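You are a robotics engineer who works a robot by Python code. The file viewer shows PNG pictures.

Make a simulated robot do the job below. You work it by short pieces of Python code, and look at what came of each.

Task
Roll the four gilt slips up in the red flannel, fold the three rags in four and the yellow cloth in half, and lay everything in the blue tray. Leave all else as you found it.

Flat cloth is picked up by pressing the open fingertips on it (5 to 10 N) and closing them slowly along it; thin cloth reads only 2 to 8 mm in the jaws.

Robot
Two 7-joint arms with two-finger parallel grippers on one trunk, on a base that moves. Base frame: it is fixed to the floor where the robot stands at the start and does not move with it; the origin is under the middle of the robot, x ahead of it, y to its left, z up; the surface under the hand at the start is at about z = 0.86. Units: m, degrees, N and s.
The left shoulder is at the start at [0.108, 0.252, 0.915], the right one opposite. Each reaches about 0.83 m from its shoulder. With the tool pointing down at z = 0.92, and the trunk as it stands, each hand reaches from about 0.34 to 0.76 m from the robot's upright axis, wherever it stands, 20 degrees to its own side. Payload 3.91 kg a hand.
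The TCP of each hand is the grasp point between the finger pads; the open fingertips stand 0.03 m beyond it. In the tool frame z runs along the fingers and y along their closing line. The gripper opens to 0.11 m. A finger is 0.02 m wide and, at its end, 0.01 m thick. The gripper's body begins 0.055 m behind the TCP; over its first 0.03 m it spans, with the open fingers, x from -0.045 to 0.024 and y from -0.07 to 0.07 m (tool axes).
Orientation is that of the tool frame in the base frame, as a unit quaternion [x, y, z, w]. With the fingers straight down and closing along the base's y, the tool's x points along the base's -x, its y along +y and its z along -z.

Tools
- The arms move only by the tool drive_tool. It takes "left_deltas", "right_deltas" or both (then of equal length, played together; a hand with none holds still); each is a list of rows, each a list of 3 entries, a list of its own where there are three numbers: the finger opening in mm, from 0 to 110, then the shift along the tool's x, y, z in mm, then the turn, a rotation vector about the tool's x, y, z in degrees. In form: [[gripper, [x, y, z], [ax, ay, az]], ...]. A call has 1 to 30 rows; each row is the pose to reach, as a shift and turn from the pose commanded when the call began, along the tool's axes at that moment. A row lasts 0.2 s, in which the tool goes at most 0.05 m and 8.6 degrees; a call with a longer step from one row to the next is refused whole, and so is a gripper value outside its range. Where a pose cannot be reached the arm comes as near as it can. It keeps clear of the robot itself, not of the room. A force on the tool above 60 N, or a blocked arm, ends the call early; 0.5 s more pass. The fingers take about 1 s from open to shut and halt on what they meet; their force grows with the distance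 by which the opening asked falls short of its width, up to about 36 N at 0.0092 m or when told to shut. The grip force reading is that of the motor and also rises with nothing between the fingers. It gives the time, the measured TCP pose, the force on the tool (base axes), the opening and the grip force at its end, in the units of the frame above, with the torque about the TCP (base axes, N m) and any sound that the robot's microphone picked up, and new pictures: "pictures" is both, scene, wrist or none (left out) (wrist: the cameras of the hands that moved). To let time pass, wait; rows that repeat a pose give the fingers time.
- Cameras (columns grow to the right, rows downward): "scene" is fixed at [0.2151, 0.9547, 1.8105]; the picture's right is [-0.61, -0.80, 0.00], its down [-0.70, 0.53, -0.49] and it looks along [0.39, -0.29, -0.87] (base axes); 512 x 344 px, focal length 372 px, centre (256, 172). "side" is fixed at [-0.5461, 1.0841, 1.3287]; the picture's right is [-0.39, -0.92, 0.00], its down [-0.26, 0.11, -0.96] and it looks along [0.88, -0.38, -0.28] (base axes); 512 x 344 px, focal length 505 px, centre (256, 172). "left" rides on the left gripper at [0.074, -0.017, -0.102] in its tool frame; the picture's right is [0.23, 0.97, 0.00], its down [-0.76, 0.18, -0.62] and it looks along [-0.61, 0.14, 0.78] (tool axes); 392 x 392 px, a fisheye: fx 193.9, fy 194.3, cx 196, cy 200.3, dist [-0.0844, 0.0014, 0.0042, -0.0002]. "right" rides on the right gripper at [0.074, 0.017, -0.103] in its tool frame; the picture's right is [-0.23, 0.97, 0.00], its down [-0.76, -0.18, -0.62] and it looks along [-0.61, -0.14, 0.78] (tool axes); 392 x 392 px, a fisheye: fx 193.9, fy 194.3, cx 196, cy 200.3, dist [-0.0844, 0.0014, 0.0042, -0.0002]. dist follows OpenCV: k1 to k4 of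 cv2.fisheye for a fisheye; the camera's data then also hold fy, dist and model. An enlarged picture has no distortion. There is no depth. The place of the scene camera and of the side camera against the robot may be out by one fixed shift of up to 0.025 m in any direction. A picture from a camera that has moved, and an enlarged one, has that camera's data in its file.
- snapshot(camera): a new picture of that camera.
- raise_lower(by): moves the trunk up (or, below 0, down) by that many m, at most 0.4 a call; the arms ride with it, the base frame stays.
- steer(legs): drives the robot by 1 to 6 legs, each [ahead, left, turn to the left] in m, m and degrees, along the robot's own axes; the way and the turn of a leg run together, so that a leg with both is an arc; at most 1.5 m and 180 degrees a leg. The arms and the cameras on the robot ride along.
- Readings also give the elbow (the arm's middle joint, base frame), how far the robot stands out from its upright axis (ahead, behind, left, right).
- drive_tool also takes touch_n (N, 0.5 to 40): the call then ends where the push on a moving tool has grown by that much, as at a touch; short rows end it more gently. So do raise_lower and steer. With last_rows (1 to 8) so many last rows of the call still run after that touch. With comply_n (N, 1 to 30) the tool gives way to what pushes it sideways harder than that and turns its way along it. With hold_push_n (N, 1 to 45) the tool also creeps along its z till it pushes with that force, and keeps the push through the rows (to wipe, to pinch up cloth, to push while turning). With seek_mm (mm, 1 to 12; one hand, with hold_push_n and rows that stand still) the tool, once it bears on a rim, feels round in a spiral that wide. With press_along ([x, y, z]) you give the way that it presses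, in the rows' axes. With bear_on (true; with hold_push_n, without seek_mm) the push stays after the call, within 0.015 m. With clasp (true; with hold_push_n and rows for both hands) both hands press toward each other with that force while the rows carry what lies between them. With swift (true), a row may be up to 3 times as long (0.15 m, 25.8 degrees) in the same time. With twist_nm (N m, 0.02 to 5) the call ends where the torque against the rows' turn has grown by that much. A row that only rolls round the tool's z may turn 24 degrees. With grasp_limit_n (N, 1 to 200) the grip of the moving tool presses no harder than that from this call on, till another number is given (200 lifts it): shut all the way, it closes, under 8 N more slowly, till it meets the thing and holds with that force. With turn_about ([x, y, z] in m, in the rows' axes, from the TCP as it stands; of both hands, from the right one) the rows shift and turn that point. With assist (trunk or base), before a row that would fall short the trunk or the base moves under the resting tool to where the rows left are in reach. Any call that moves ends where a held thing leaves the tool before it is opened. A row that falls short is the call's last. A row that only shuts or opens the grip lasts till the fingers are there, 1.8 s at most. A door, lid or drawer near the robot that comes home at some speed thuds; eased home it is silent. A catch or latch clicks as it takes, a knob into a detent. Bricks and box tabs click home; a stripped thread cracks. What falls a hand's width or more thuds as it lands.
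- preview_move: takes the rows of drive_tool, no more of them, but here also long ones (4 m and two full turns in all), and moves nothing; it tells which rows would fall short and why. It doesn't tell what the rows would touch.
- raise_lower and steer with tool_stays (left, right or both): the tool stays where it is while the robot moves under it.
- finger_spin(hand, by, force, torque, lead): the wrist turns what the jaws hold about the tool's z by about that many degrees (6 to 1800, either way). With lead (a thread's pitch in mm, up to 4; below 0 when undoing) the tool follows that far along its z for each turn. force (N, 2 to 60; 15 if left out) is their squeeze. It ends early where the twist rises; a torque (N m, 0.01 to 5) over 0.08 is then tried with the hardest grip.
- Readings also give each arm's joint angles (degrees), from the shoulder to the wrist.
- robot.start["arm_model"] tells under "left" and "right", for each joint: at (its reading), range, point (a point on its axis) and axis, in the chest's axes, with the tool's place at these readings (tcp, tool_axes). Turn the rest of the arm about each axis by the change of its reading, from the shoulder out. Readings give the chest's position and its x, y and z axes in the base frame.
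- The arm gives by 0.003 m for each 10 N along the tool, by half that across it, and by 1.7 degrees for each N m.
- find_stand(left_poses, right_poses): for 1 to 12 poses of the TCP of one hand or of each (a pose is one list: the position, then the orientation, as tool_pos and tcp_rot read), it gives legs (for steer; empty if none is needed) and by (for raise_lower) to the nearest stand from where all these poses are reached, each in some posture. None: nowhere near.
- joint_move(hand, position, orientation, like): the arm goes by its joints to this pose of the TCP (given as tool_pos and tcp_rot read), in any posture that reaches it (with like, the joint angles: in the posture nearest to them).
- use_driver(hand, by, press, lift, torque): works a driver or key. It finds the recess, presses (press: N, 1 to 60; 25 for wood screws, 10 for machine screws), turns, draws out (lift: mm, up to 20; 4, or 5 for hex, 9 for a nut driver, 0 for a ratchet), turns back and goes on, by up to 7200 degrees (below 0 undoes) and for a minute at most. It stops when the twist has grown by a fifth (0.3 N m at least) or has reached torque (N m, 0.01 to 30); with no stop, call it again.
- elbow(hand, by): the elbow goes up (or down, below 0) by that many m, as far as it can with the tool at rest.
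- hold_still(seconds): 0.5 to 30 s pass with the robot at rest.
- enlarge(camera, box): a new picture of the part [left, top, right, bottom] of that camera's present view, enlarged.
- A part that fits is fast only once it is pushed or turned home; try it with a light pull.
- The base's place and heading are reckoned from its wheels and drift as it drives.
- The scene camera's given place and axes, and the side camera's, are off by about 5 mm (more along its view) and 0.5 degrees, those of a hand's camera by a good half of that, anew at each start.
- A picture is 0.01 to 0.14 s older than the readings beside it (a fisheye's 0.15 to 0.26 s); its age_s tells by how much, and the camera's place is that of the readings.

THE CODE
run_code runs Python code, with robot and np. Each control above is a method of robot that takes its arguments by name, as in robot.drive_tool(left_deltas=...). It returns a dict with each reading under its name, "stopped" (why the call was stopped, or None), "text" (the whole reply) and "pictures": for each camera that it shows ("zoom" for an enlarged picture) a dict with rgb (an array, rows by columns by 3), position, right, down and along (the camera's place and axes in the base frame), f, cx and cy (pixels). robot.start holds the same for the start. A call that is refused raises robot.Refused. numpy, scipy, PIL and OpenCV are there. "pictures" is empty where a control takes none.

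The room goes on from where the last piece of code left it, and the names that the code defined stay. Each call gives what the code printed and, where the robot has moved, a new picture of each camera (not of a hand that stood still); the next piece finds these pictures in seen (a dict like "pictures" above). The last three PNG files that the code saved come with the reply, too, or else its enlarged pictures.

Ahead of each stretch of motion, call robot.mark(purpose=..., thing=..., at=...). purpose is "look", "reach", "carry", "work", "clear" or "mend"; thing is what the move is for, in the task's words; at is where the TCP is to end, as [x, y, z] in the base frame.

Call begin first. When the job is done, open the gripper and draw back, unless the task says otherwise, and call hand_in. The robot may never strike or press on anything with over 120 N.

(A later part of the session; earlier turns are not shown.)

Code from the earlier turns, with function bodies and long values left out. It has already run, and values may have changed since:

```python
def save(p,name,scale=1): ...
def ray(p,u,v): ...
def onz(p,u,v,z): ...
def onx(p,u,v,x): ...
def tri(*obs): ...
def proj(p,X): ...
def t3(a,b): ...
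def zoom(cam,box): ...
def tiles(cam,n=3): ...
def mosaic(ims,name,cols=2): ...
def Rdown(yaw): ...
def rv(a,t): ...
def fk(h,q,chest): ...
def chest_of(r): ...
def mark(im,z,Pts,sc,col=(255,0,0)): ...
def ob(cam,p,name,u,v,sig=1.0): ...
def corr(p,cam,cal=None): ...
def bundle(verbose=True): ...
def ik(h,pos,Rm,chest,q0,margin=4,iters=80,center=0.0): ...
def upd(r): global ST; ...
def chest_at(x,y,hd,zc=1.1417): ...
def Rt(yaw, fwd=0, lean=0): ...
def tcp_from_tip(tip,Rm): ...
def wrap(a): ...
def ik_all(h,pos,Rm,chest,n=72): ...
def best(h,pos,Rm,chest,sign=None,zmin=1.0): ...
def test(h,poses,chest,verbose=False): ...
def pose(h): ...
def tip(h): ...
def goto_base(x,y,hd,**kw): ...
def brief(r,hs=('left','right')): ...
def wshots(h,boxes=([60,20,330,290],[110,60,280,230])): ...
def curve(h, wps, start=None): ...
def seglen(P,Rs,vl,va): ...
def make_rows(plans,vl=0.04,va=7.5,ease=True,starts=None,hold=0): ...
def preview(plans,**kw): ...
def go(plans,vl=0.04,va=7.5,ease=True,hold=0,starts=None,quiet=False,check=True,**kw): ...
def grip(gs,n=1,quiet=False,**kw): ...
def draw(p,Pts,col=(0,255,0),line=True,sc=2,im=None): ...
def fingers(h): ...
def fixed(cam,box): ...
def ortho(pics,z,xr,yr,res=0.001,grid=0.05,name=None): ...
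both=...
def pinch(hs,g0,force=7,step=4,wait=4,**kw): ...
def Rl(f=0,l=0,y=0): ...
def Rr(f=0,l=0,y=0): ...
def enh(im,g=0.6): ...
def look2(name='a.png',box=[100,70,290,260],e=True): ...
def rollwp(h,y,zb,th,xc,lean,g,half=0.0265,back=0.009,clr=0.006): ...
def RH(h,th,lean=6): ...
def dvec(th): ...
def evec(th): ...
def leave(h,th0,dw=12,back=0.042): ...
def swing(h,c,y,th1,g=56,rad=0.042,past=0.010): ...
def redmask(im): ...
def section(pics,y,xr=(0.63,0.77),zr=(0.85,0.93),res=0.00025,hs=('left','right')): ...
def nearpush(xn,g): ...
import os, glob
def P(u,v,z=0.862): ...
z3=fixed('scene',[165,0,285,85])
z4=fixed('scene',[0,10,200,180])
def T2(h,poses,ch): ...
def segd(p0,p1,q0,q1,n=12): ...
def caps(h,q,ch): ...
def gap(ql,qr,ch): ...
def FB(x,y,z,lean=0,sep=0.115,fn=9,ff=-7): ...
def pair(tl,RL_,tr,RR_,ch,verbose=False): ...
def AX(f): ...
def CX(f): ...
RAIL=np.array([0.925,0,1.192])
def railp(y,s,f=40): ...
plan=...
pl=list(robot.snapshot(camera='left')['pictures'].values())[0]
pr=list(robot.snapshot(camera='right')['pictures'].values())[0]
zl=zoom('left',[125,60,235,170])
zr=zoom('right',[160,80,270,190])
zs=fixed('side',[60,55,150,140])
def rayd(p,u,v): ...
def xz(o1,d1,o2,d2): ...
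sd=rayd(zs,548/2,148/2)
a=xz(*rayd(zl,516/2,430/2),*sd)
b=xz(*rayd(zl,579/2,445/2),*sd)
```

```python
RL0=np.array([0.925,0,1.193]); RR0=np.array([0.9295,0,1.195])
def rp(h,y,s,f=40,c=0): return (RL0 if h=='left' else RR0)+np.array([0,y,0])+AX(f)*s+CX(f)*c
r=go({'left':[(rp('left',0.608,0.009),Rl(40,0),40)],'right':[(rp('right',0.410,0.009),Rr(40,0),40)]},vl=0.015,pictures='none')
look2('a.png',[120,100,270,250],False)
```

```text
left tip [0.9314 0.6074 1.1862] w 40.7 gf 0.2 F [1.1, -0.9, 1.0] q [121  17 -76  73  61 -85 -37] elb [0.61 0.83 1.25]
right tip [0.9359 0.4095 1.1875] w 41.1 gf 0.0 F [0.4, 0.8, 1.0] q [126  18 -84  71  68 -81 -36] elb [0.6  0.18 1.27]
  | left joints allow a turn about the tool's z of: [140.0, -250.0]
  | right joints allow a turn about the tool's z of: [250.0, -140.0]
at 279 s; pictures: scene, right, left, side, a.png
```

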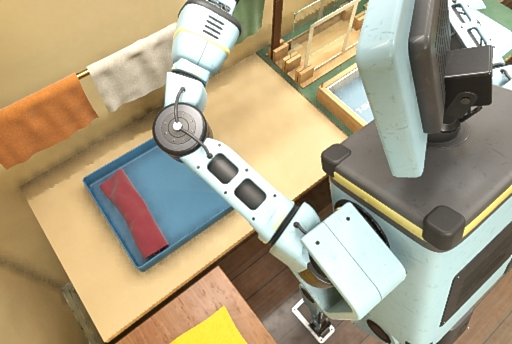

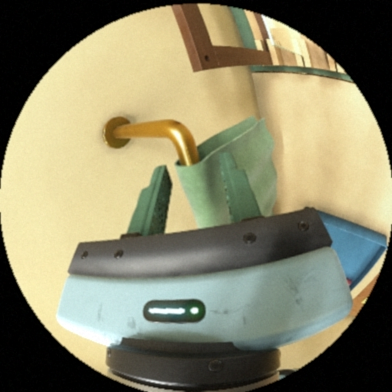

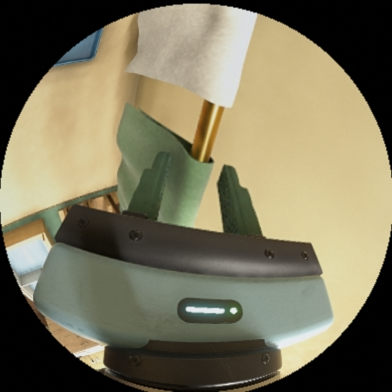

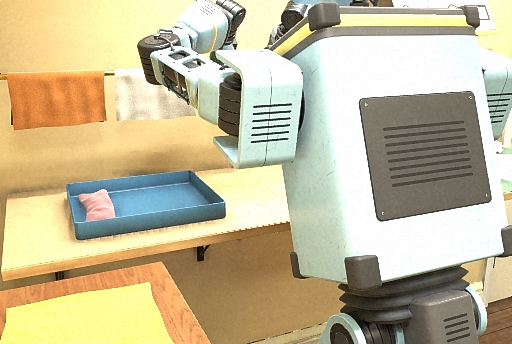

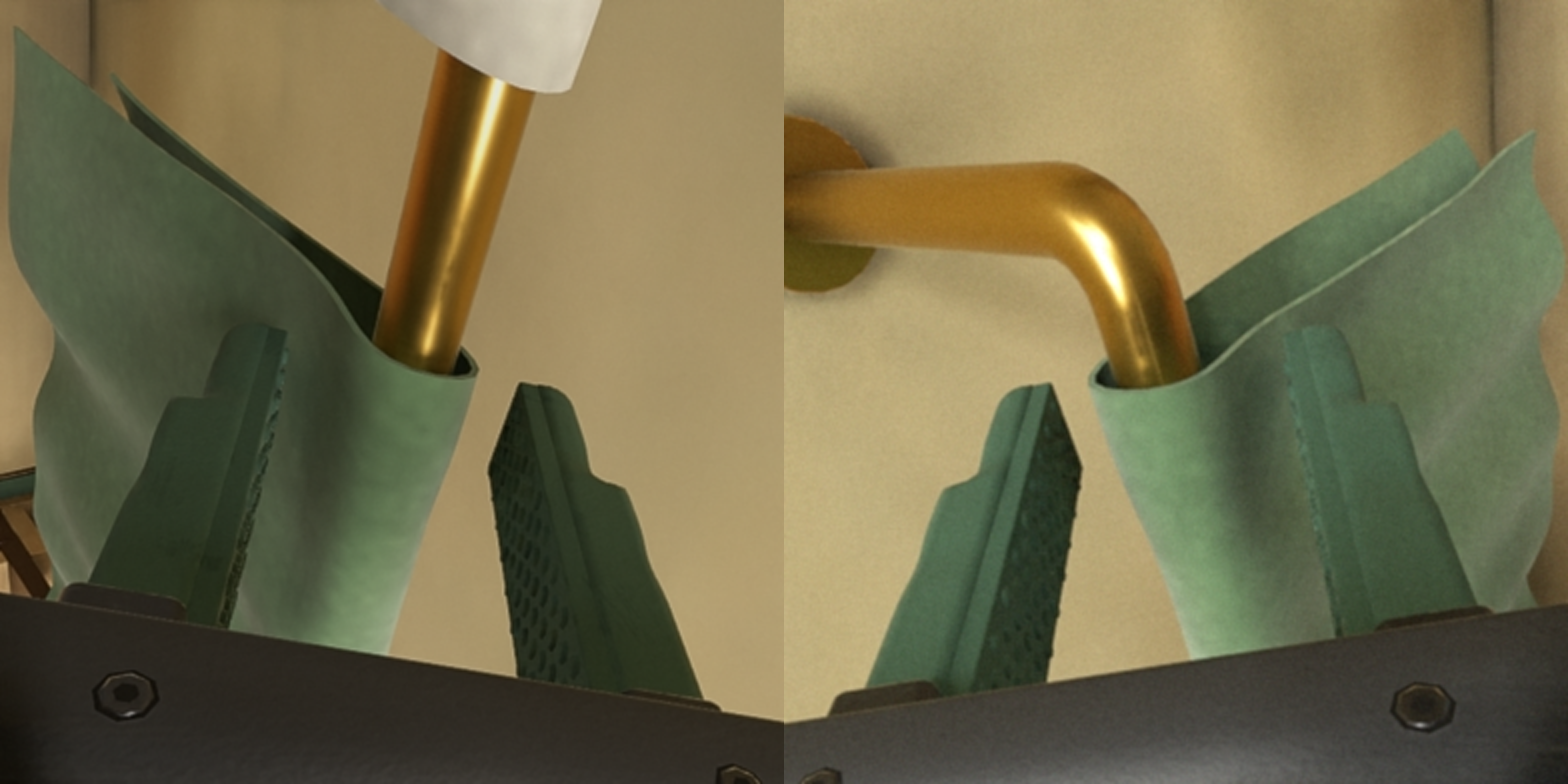

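```python
r=grip({'left':0,'right':0},n=2,grasp_limit_n=8)
look2('a.png',[120,100,270,250],False)
```

```text
left tip [0.931  0.6076 1.1866] w 16.6 gf 9.4 F [1.7, -1.0, 1.2] q [121  17 -76  73  61 -85 -37] elb [0.61 0.84 1.25]
right tip [0.9354 0.4095 1.1877] w 17.0 gf 7.8 F [-2.0, 1.5, 1.3] q [126  18 -84  72  68 -81 -36] elb [0.6  0.18 1.27]
  | left joints allow a turn about the tool's z of: [140.0, -250.0]
  | right joints allow a turn about the tool's z of: [250.0, -140.0]
at 281 s; pictures: scene, right, left, side, a.png
```

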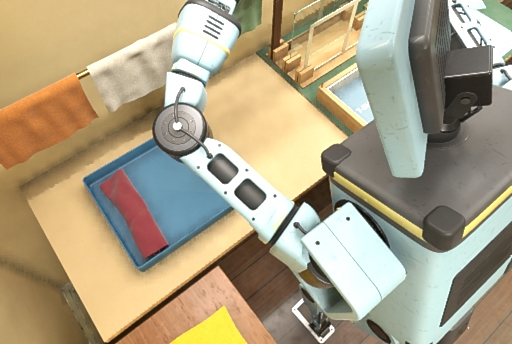

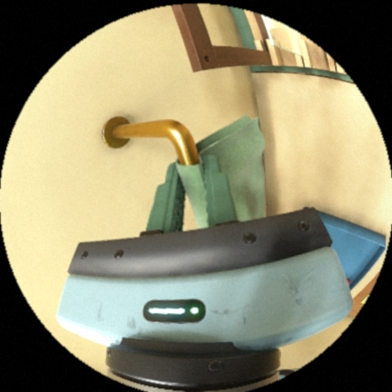

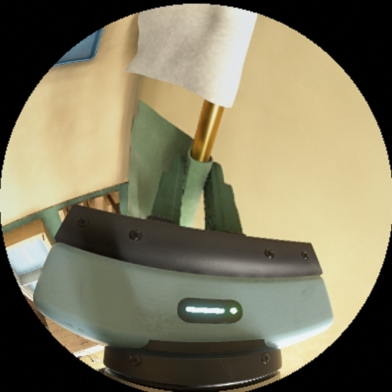

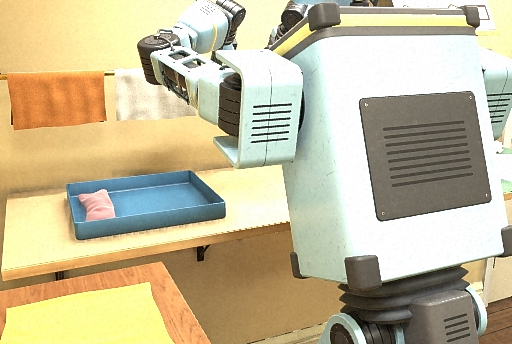

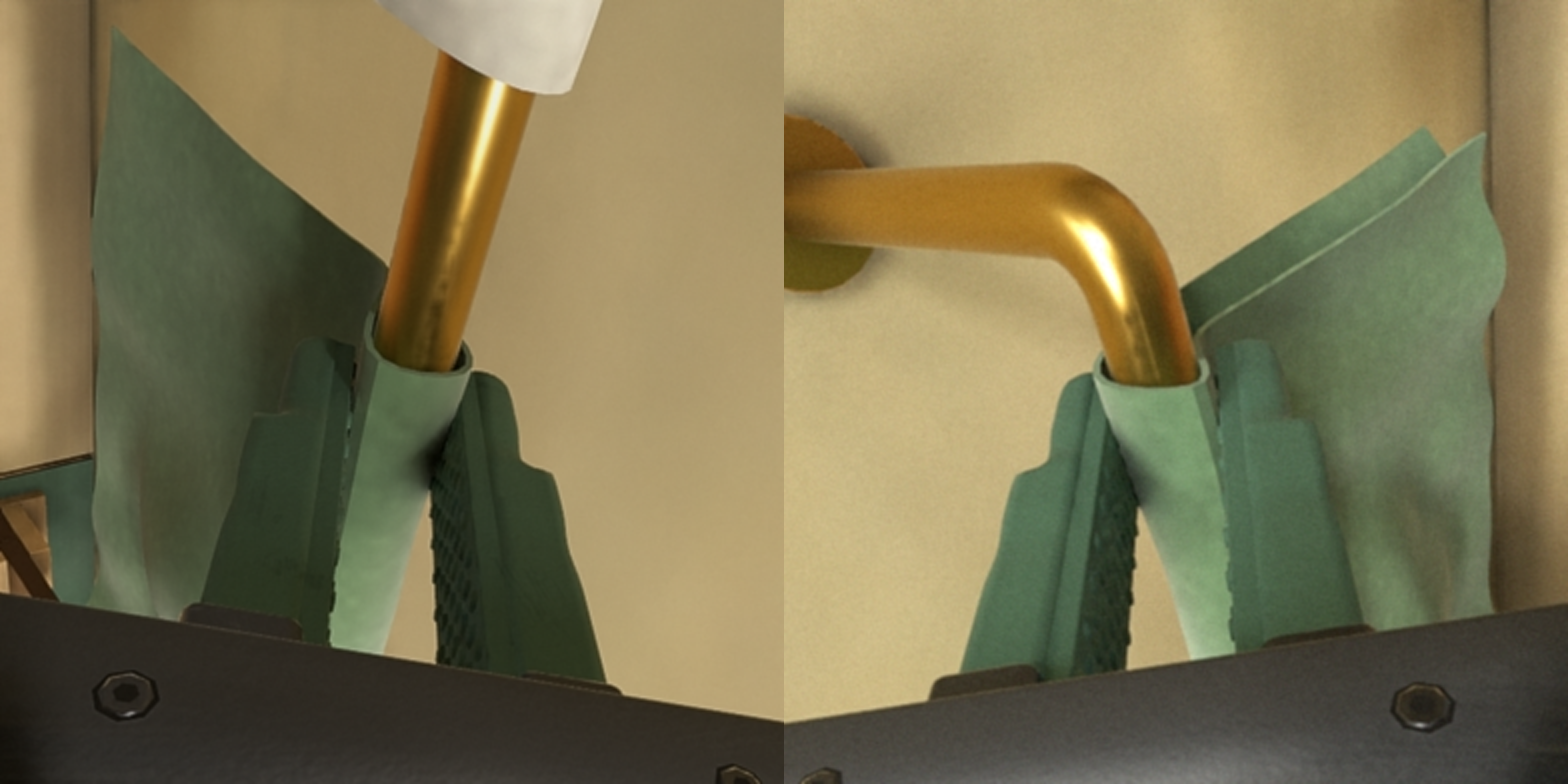

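```python
robot.mark(purpose='carry',thing='green rag',at=[float(v) for v in tcp_from_tip(rp('left',0.608,-0.016),Rl(40,0))])
r=go({'left':[(tip('left')-AX(40)*0.026,Rl(40,0),0)],'right':[(tip('right')-AX(40)*0.026,Rr(40,0),0)]},vl=0.0025,ease=False,pictures='none')
look2('a.png',[120,100,270,250],False)
```

```text
left tip [0.9151 0.6075 1.2052] w 3.0 gf 9.6 F [1.1, -0.8, 1.2] q [123  18 -76  75  64 -87 -36] elb [0.6  0.84 1.27]
right tip [0.9197 0.4099 1.2075] w 12.6 gf 6.5 F [0.5, 0.5, 1.3] q [127  20 -84  75  69 -83 -35] elb [0.6  0.18 1.29]
  | left joints allow a turn about the tool's z of: [140.0, -250.0]
  | right joints allow a turn about the tool's z of: [250.0, -140.0]
at 285 s; pictures: scene, right, left, side, a.png
```

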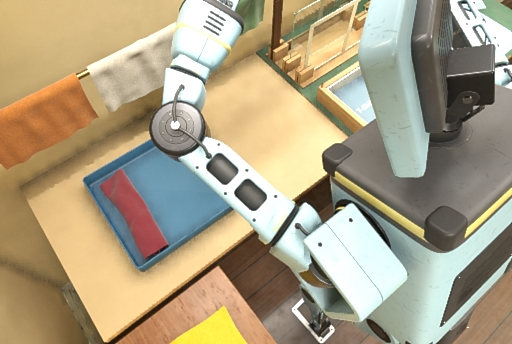

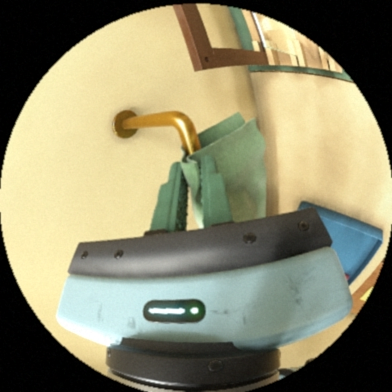

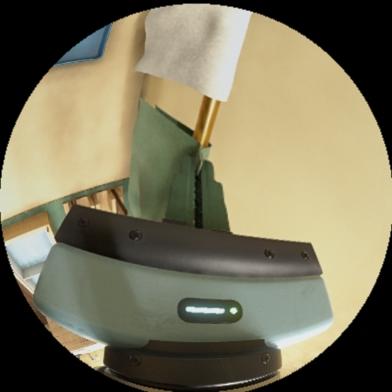

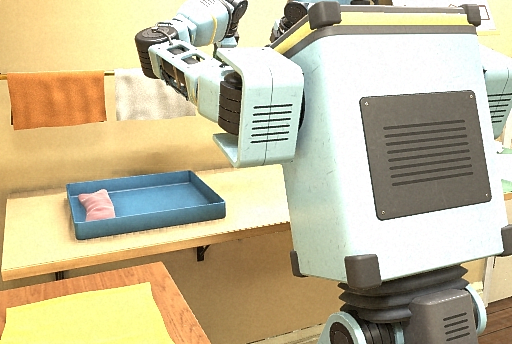

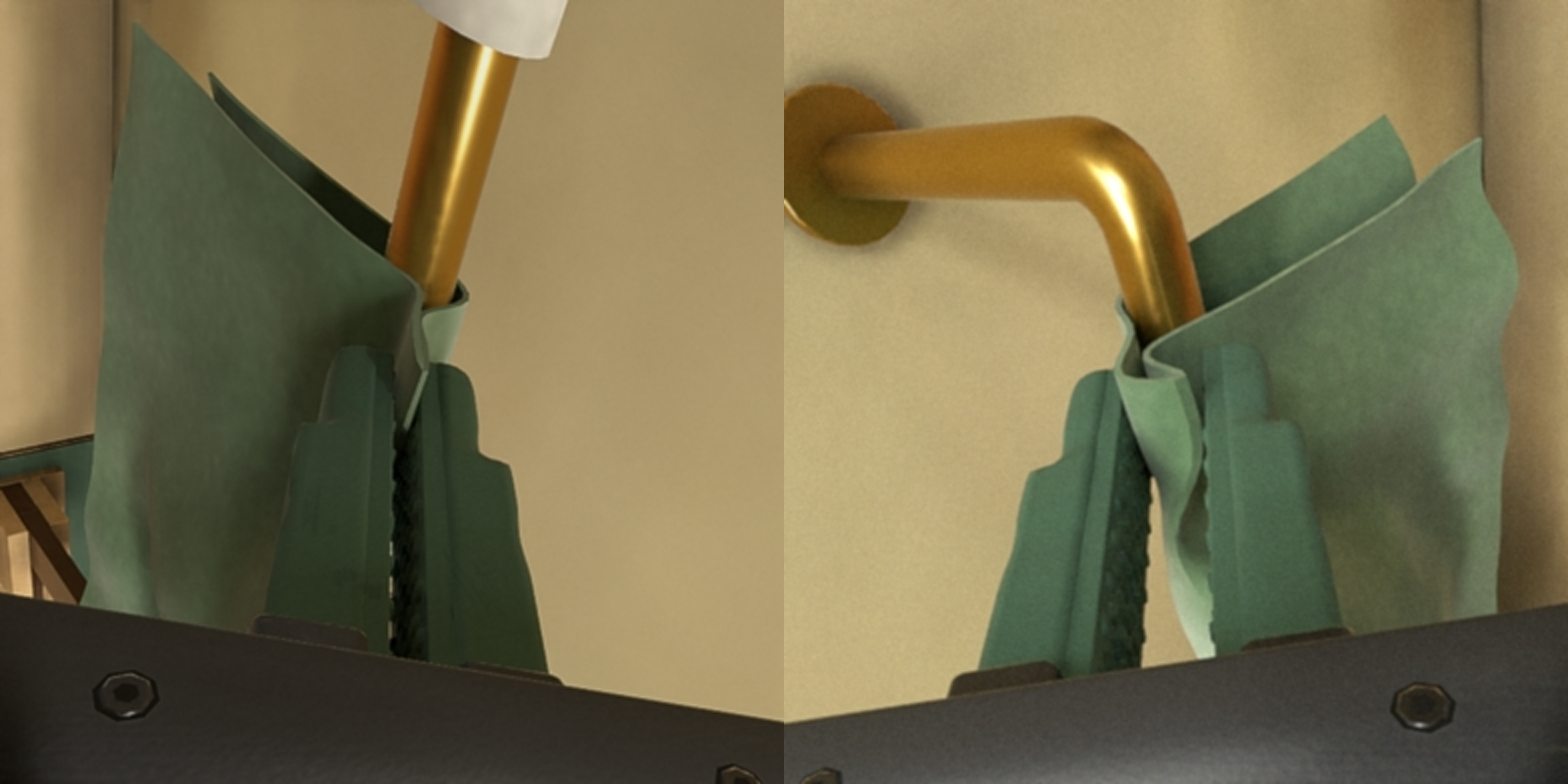

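```python
r=grip({'left':0,'right':0},n=2,grasp_limit_n=200)
look2('a.png',[120,100,270,250],False)
```

```text
left tip [0.9145 0.6076 1.2059] w 3.0 gf 10.3 F [1.2, -1.0, 1.0] q [123  18 -76  75  64 -87 -36] elb [0.6  0.84 1.27]
right tip [0.9193 0.4101 1.2081] w 8.9 gf 32.0 F [0.2, 0.2, 0.9] q [127  20 -84  75  69 -82 -34] elb [0.6  0.17 1.29]
  | left joints allow a turn about the tool's z of: [140.0, -250.0]
  | right joints allow a turn about the tool's z of: [250.0, -140.0]
at 287 s; pictures: scene, right, side, a.png
```

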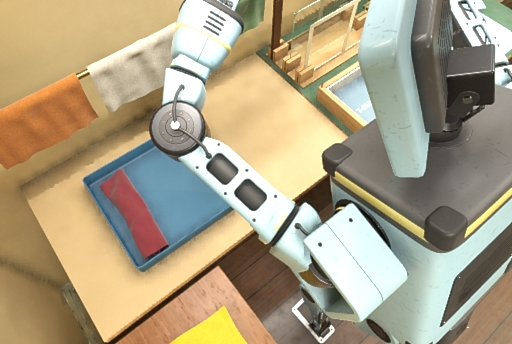

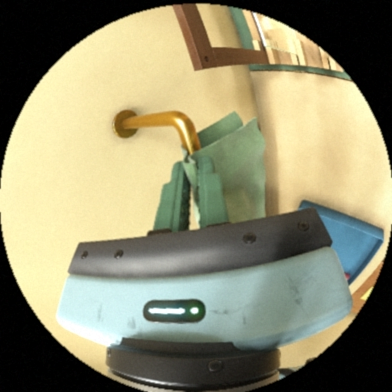

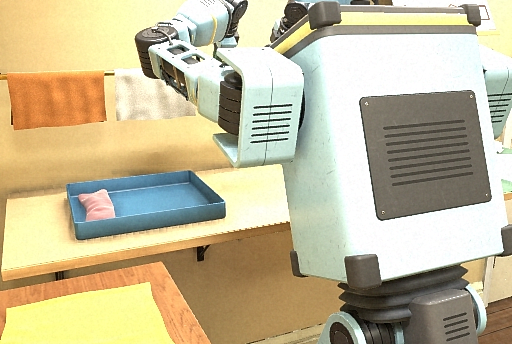

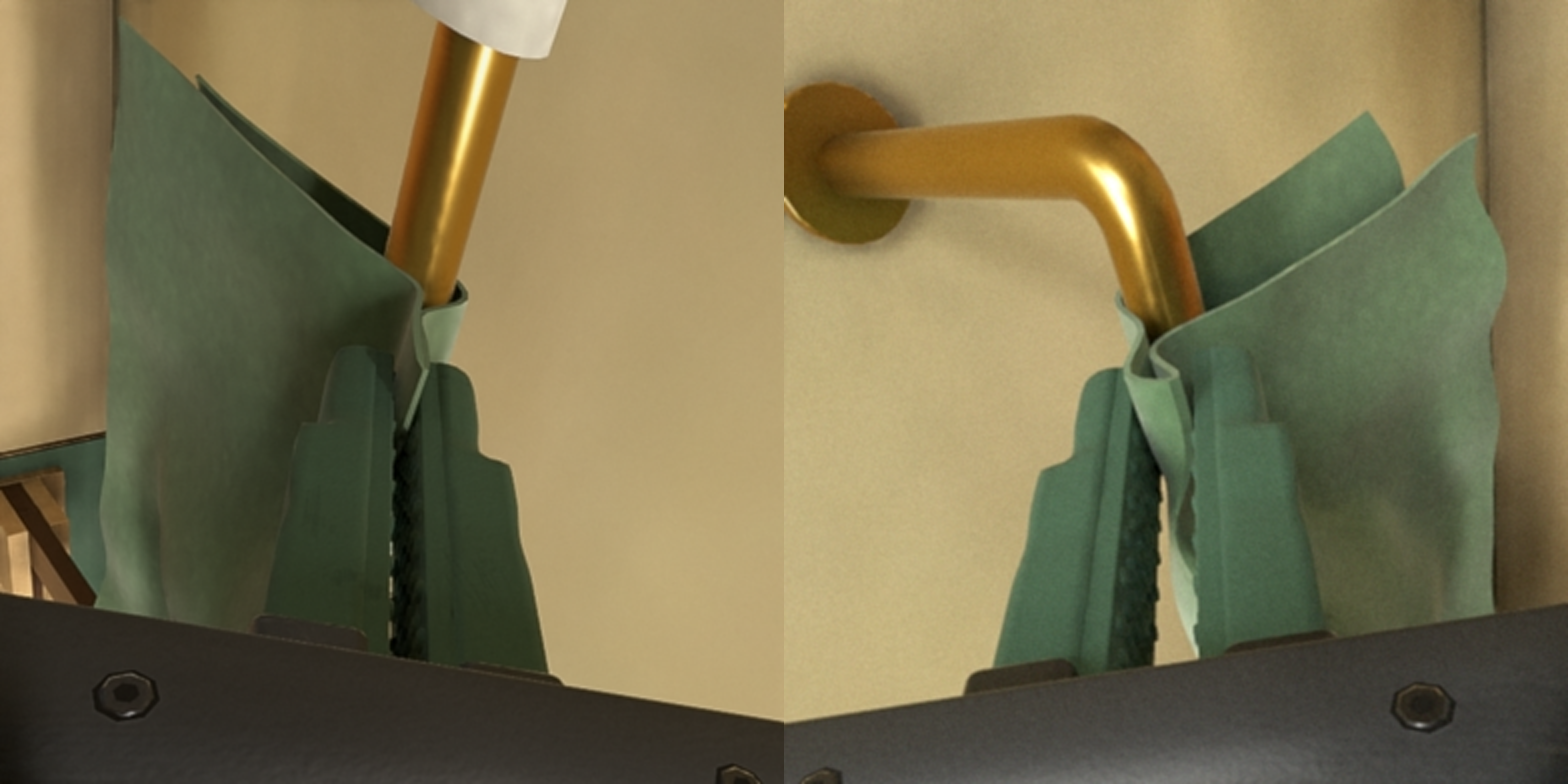

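```python
def two(wps,yl,yr,dr=(0.002,0,0.003),g=0):
    L=[];Rr_=[]
    for w in wps:
        x,z,f=w[:3]; dy=w[3] if len(w)>3 else 0; gg=w[4] if len(w)>4 else g
        L.append((np.array([x,yl+dy,z]),Rl(f,0),gg)); Rr_.append((np.array([x,yr+dy,z])+np.array(dr),Rr(f,0),gg))
    return {'left':L,'right':Rr_}
robot.mark(purpose='carry',thing='green rag',at=[0.59,0.62,0.90])
plan=two([(0.885,1.26,38),(0.84,1.30,36,0.003),(0.78,1.27,28,0.008),(0.765,1.15,15,0.012),(0.765,1.035,8,0.012)],0.607,0.411)
r=go(plan,vl=0.022,va=6,pictures='none')
pl=list(robot.snapshot(camera='left')['pictures'].values())[0]
pr=list(robot.snapshot(camera='right')['pictures'].values())[0]
save(pl,'l.png',2); save(pr,'r.png',2)
z2=fixed('side',[200,110,320,210]); save(z2,'z2.png',2)
```

```text
left tip [0.765  0.6201 1.0347] w 3.0 gf 9.9 F [0.6, -0.1, 0.4] q [118  28 -88  96  89 -92 -23] elb [0.59 0.89 1.23]
right tip [0.7664 0.4227 1.0379] w 3.0 gf 10.1 F [-0.2, 0.0, -0.1] q [118  25 -89  93  90 -91 -21] elb [0.6  0.15 1.23]
  | left joints allow a turn about the tool's z of: [150.0, -190.0]
  | right joints allow a turn about the tool's z of: [190.0, -150.0]
at 292 s; pictures: scene, right, left, side, l.png, r.png, z2.png
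```

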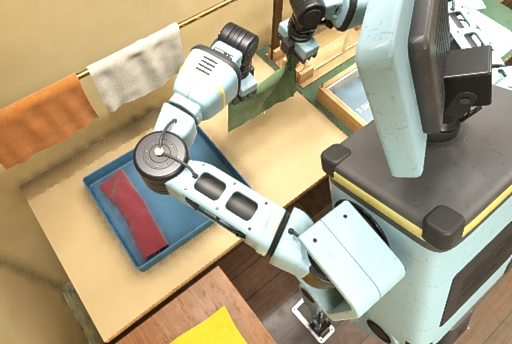

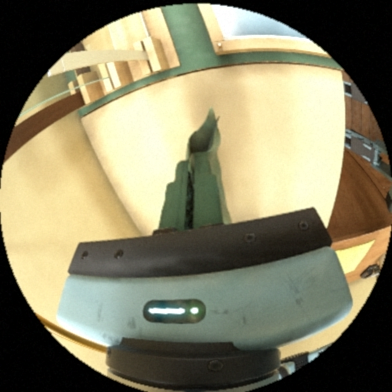

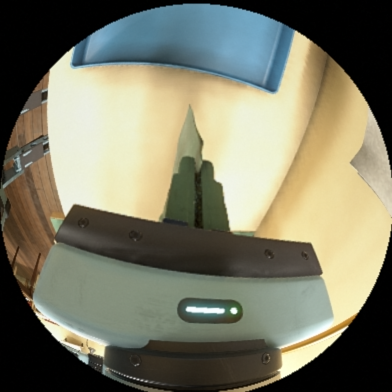

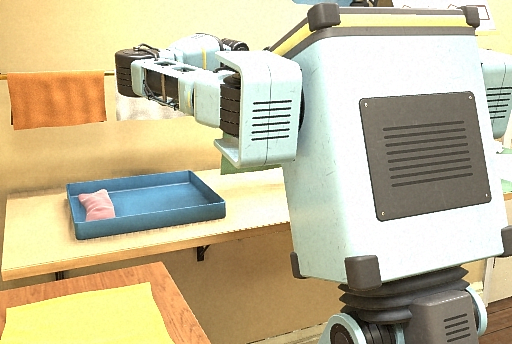

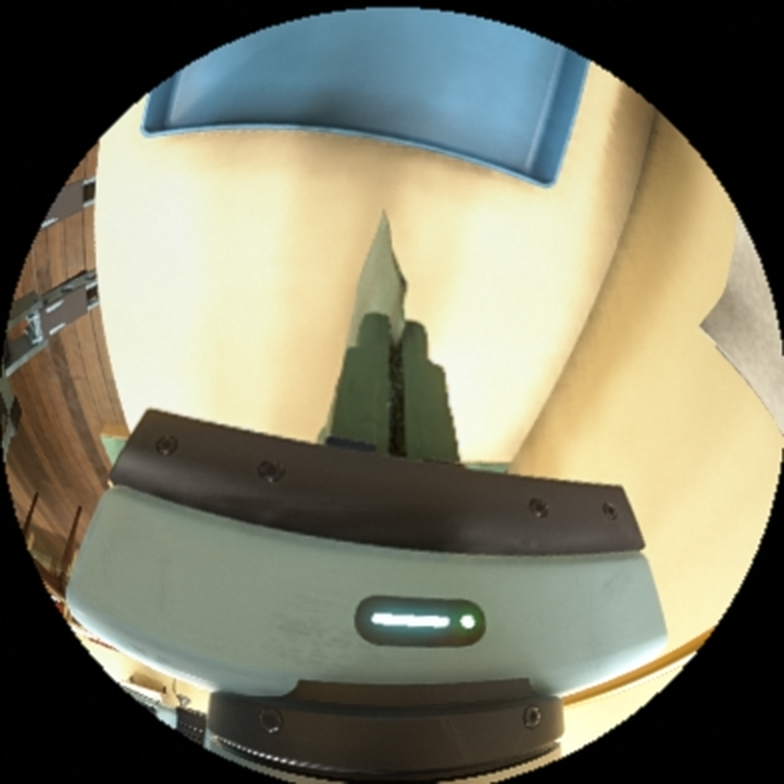

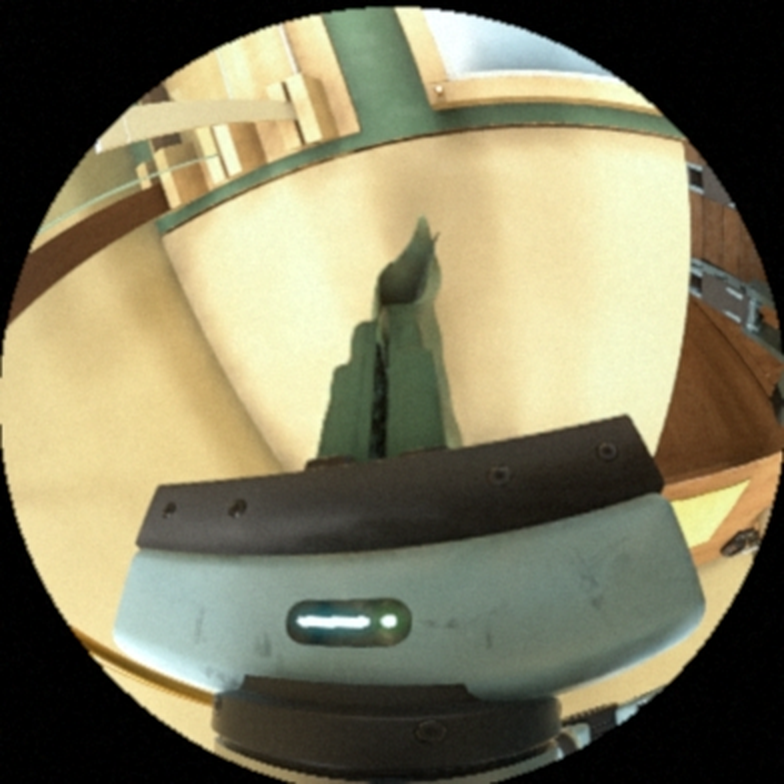

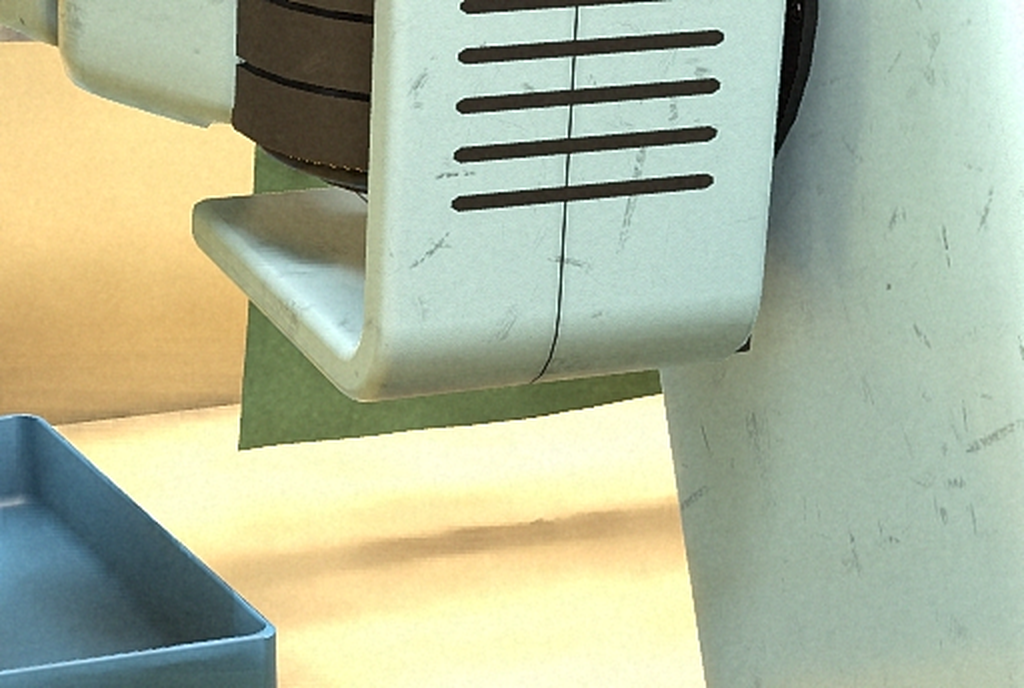

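```python
z1=fixed('scene',[215,45,335,145]); save(z1,'z1.png',2)
b=onx(z2,239/2,449/2,0.768); print(b, 'hang',tip('left')[2]-b[2])
Lh=tip('left')[2]-b[2]
z0=0.857+Lh
wps=[(0.757,z0+0.008,12),(0.725,z0-0.015,20),(0.68,z0-0.055,30),(0.635,0.898,38),(0.607,0.876,40)]
plan=two(wps,0.6195,0.4225)
r=go(plan,vl=0.013,va=5,pictures='none')
both(0.86,(0.56,0.82),'b.png',0.0005,(0.50,0.70),(0.34,0.54))
```

```text
[0.768  0.6509 0.9115] hang 0.12318351005026607
left tip [0.6084 0.6186 0.8758] w 3.0 gf 9.3 F [1.2, -0.7, 1.0] q [  98   29 -114  141   23 -100   27] elb [0.58 0.9  1.11]
right tip [0.6095 0.4221 0.8792] w 3.0 gf 10.7 F [0.4, 0.8, 0.9] q [ 100   24 -114  139   27 -101   30] elb [0.6  0.15 1.12]
  | left joints allow a turn about the tool's z of: [240.0, -240.0]
  | right joints allow a turn about the tool's z of: [230.0, -150.0]
at 297 s; pictures: scene, right, left, side, z1.png, b.png
```

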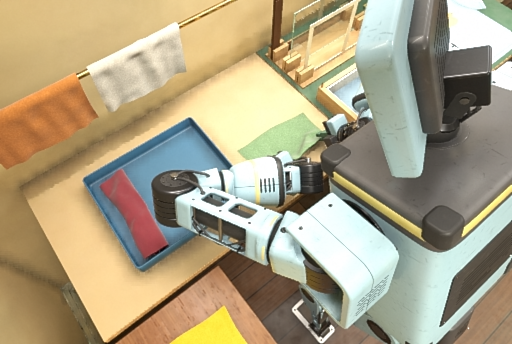

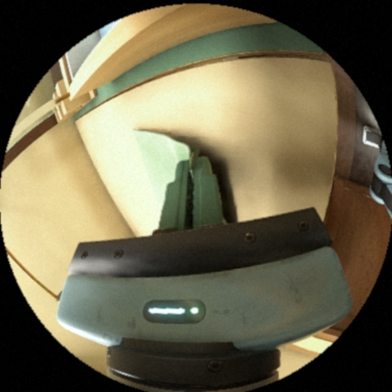

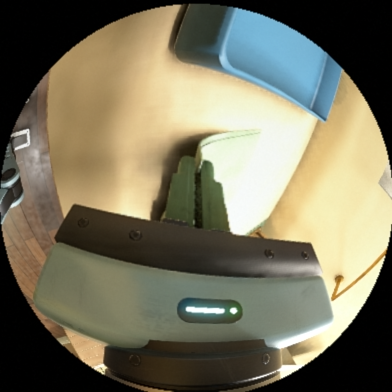

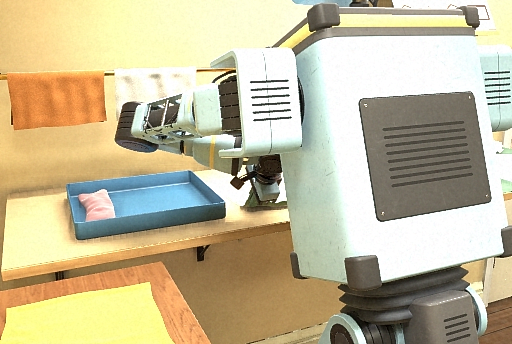

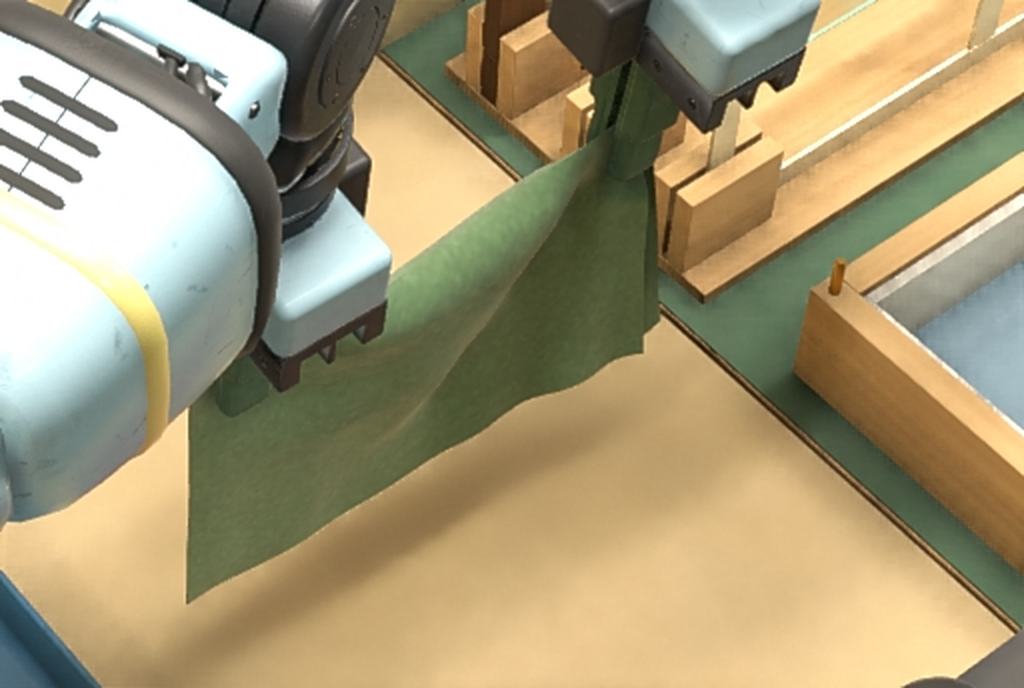

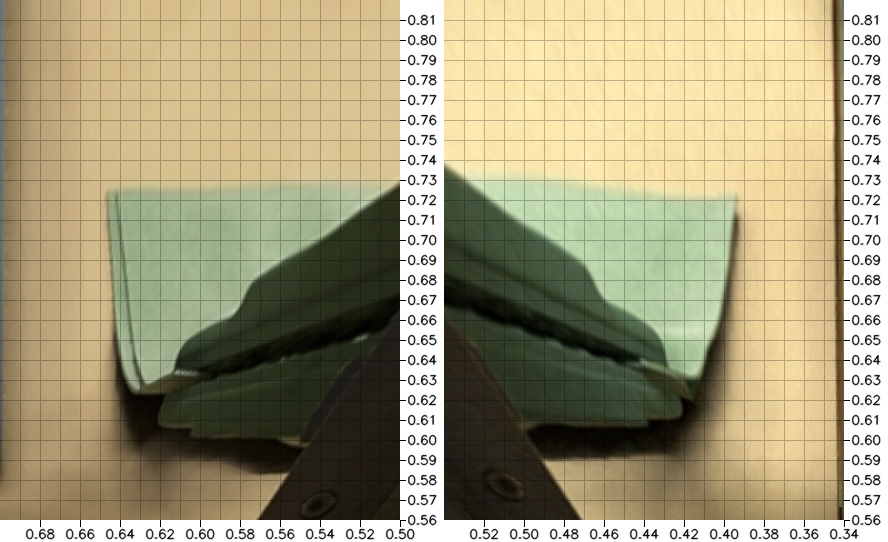

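```python
from scipy.spatial.transform import Rotation as Rot
print(type(Rl(0,0)))
def RZ(a):
    return Rot.from_euler('z',a,degrees=True)
def rot_of(Rx,a):
    return (RZ(a)*Rx) if isinstance(Rx,Rot) else RZ(a).as_matrix()@Rx
DR=np.array([0.001,0,0.0035])
def PP(c,ang,sep,tilt=0,lean=0,g=0,gr=None):
    u=np.array([np.cos(np.radians(ang)),np.sin(np.radians(ang)),0]); c=np.array(c,float)
    return (c+u*sep/2,rot_of(Rl(tilt,lean),ang-90),g),(c-u*sep/2+DR,rot_of(Rr(tilt,-lean),ang-90),g if gr is None else gr)
def PPs(lst):
    W_=[PP(*a) for a in lst]
    return {'left':[w[0] for w in W_],'right':[w[1] for w in W_]}
robot.mark(purpose='clear',thing='green rag',at=[0.585,0.62,0.93])
r=grip({'left':20,'right':20},n=1,quiet=True)
plan=PPs([((0.599,0.5205,0.887),90,0.197,40,0,22),((0.602,0.52,0.912),90,0.197,32,0,26),((0.63,0.52,0.94),115,0.18,14,3,36),((0.655,0.52,0.94),155,0.135,3,6,42),((0.661,0.52,0.915),180,0.10,0,6,44)])
print(preview(plan))
```

```text
<class 'numpy.ndarray'>
preview 16 rows: every row is in reach
every row is in reach
at 298 s; pictures: scene, right, left, side
```

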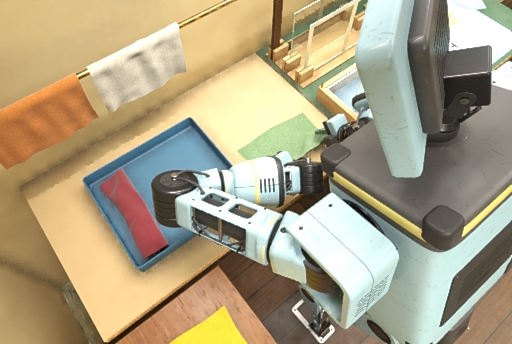

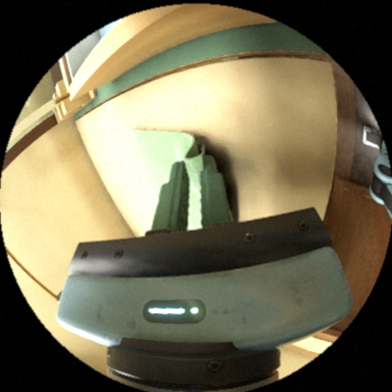

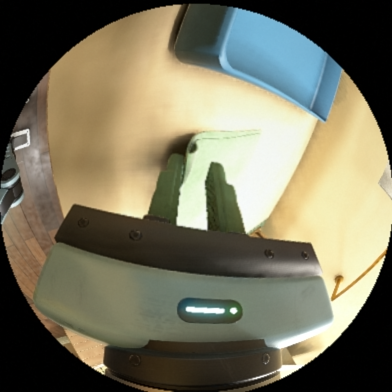

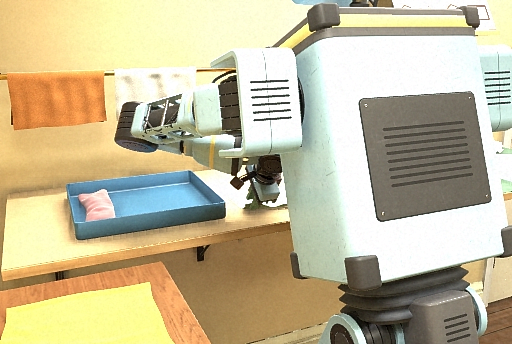

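```python
robot.mark(purpose='reach',thing='green rag',at=[0.611,0.52,0.89])
r=go(plan,vl=0.014,va=6.5,pictures='none')
def fbview(z=0.862,xr=(0.57,0.76),yr=(0.37,0.67),name='b.png',res=0.0004):
    pl=list(robot.snapshot(camera='left')['pictures'].values())[0]
    pr=list(robot.snapshot(camera='right')['pictures'].values())[0]
    ortho([pl],z,xr,yr,res,0.01,'ol.png'); ortho([pr],z+0.003,xr,yr,res,0.01,'or.png')
    from PIL import Image
    a=Image.open('or.png'); b=Image.open('ol.png'); im=Image.new('RGB',(a.width,a.height*2)); im.paste(a,(0,0)); im.paste(b,(0,a.height)); os.remove('ol.png'); os.remove('or.png'); im.save(name)
    return pl,pr
pl,pr=fbview()
```

```text
left tip [0.6115 0.5202 0.9151] w 44.8 gf 0.0 F [0.5, 0.0, 0.7] q [ 95  16 -85 116  71 -98  98] elb [0.6  0.83 1.1 ]
right tip [0.7119 0.5205 0.9182] w 42.5 gf 0.0 F [-0.4, 0.0, -0.2] q [ 109    9  -96   82   95  -85 -107] elb [0.62 0.24 1.17]
  | left joints allow a turn about the tool's z of: [270.0, -80.0]
  | right joints allow a turn about the tool's z of: [280.0, -60.0]
at 302 s; pictures: scene, right, left, side, b.png
```

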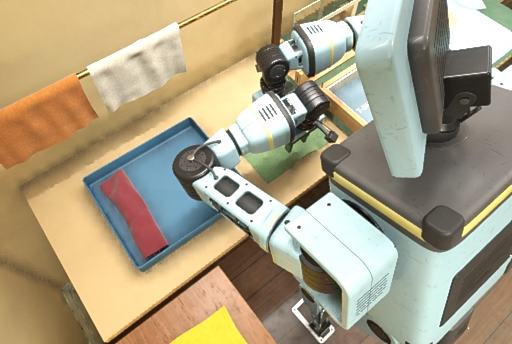

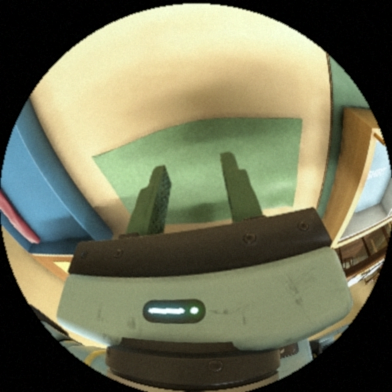

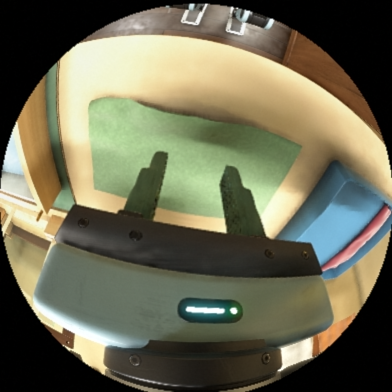

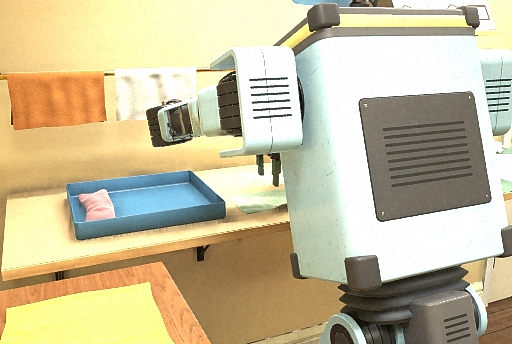

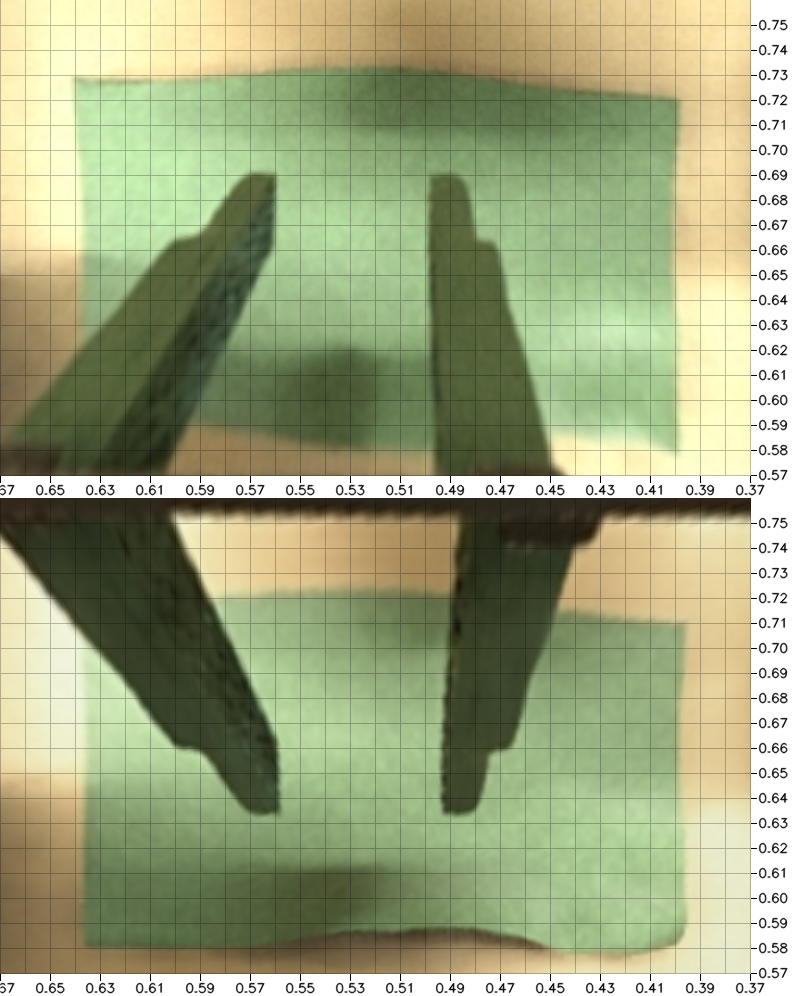

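```python
a=zoom('right',[85,100,185,200]); b=zoom('right',[170,85,260,175]); c=zoom('right',[240,100,320,180]); d=zoom('left',[230,120,320,220])
from PIL import Image
im=Image.new('RGB',(1568,1568))
for i,p in enumerate([a,b,c,d]):
    im.paste(Image.fromarray(p['rgb']).resize((784,784),Image.LANCZOS),((i%2)*784,(i//2)*784))
im.save('a.png')
```

```text
at 302 s; pictures: a.png
```

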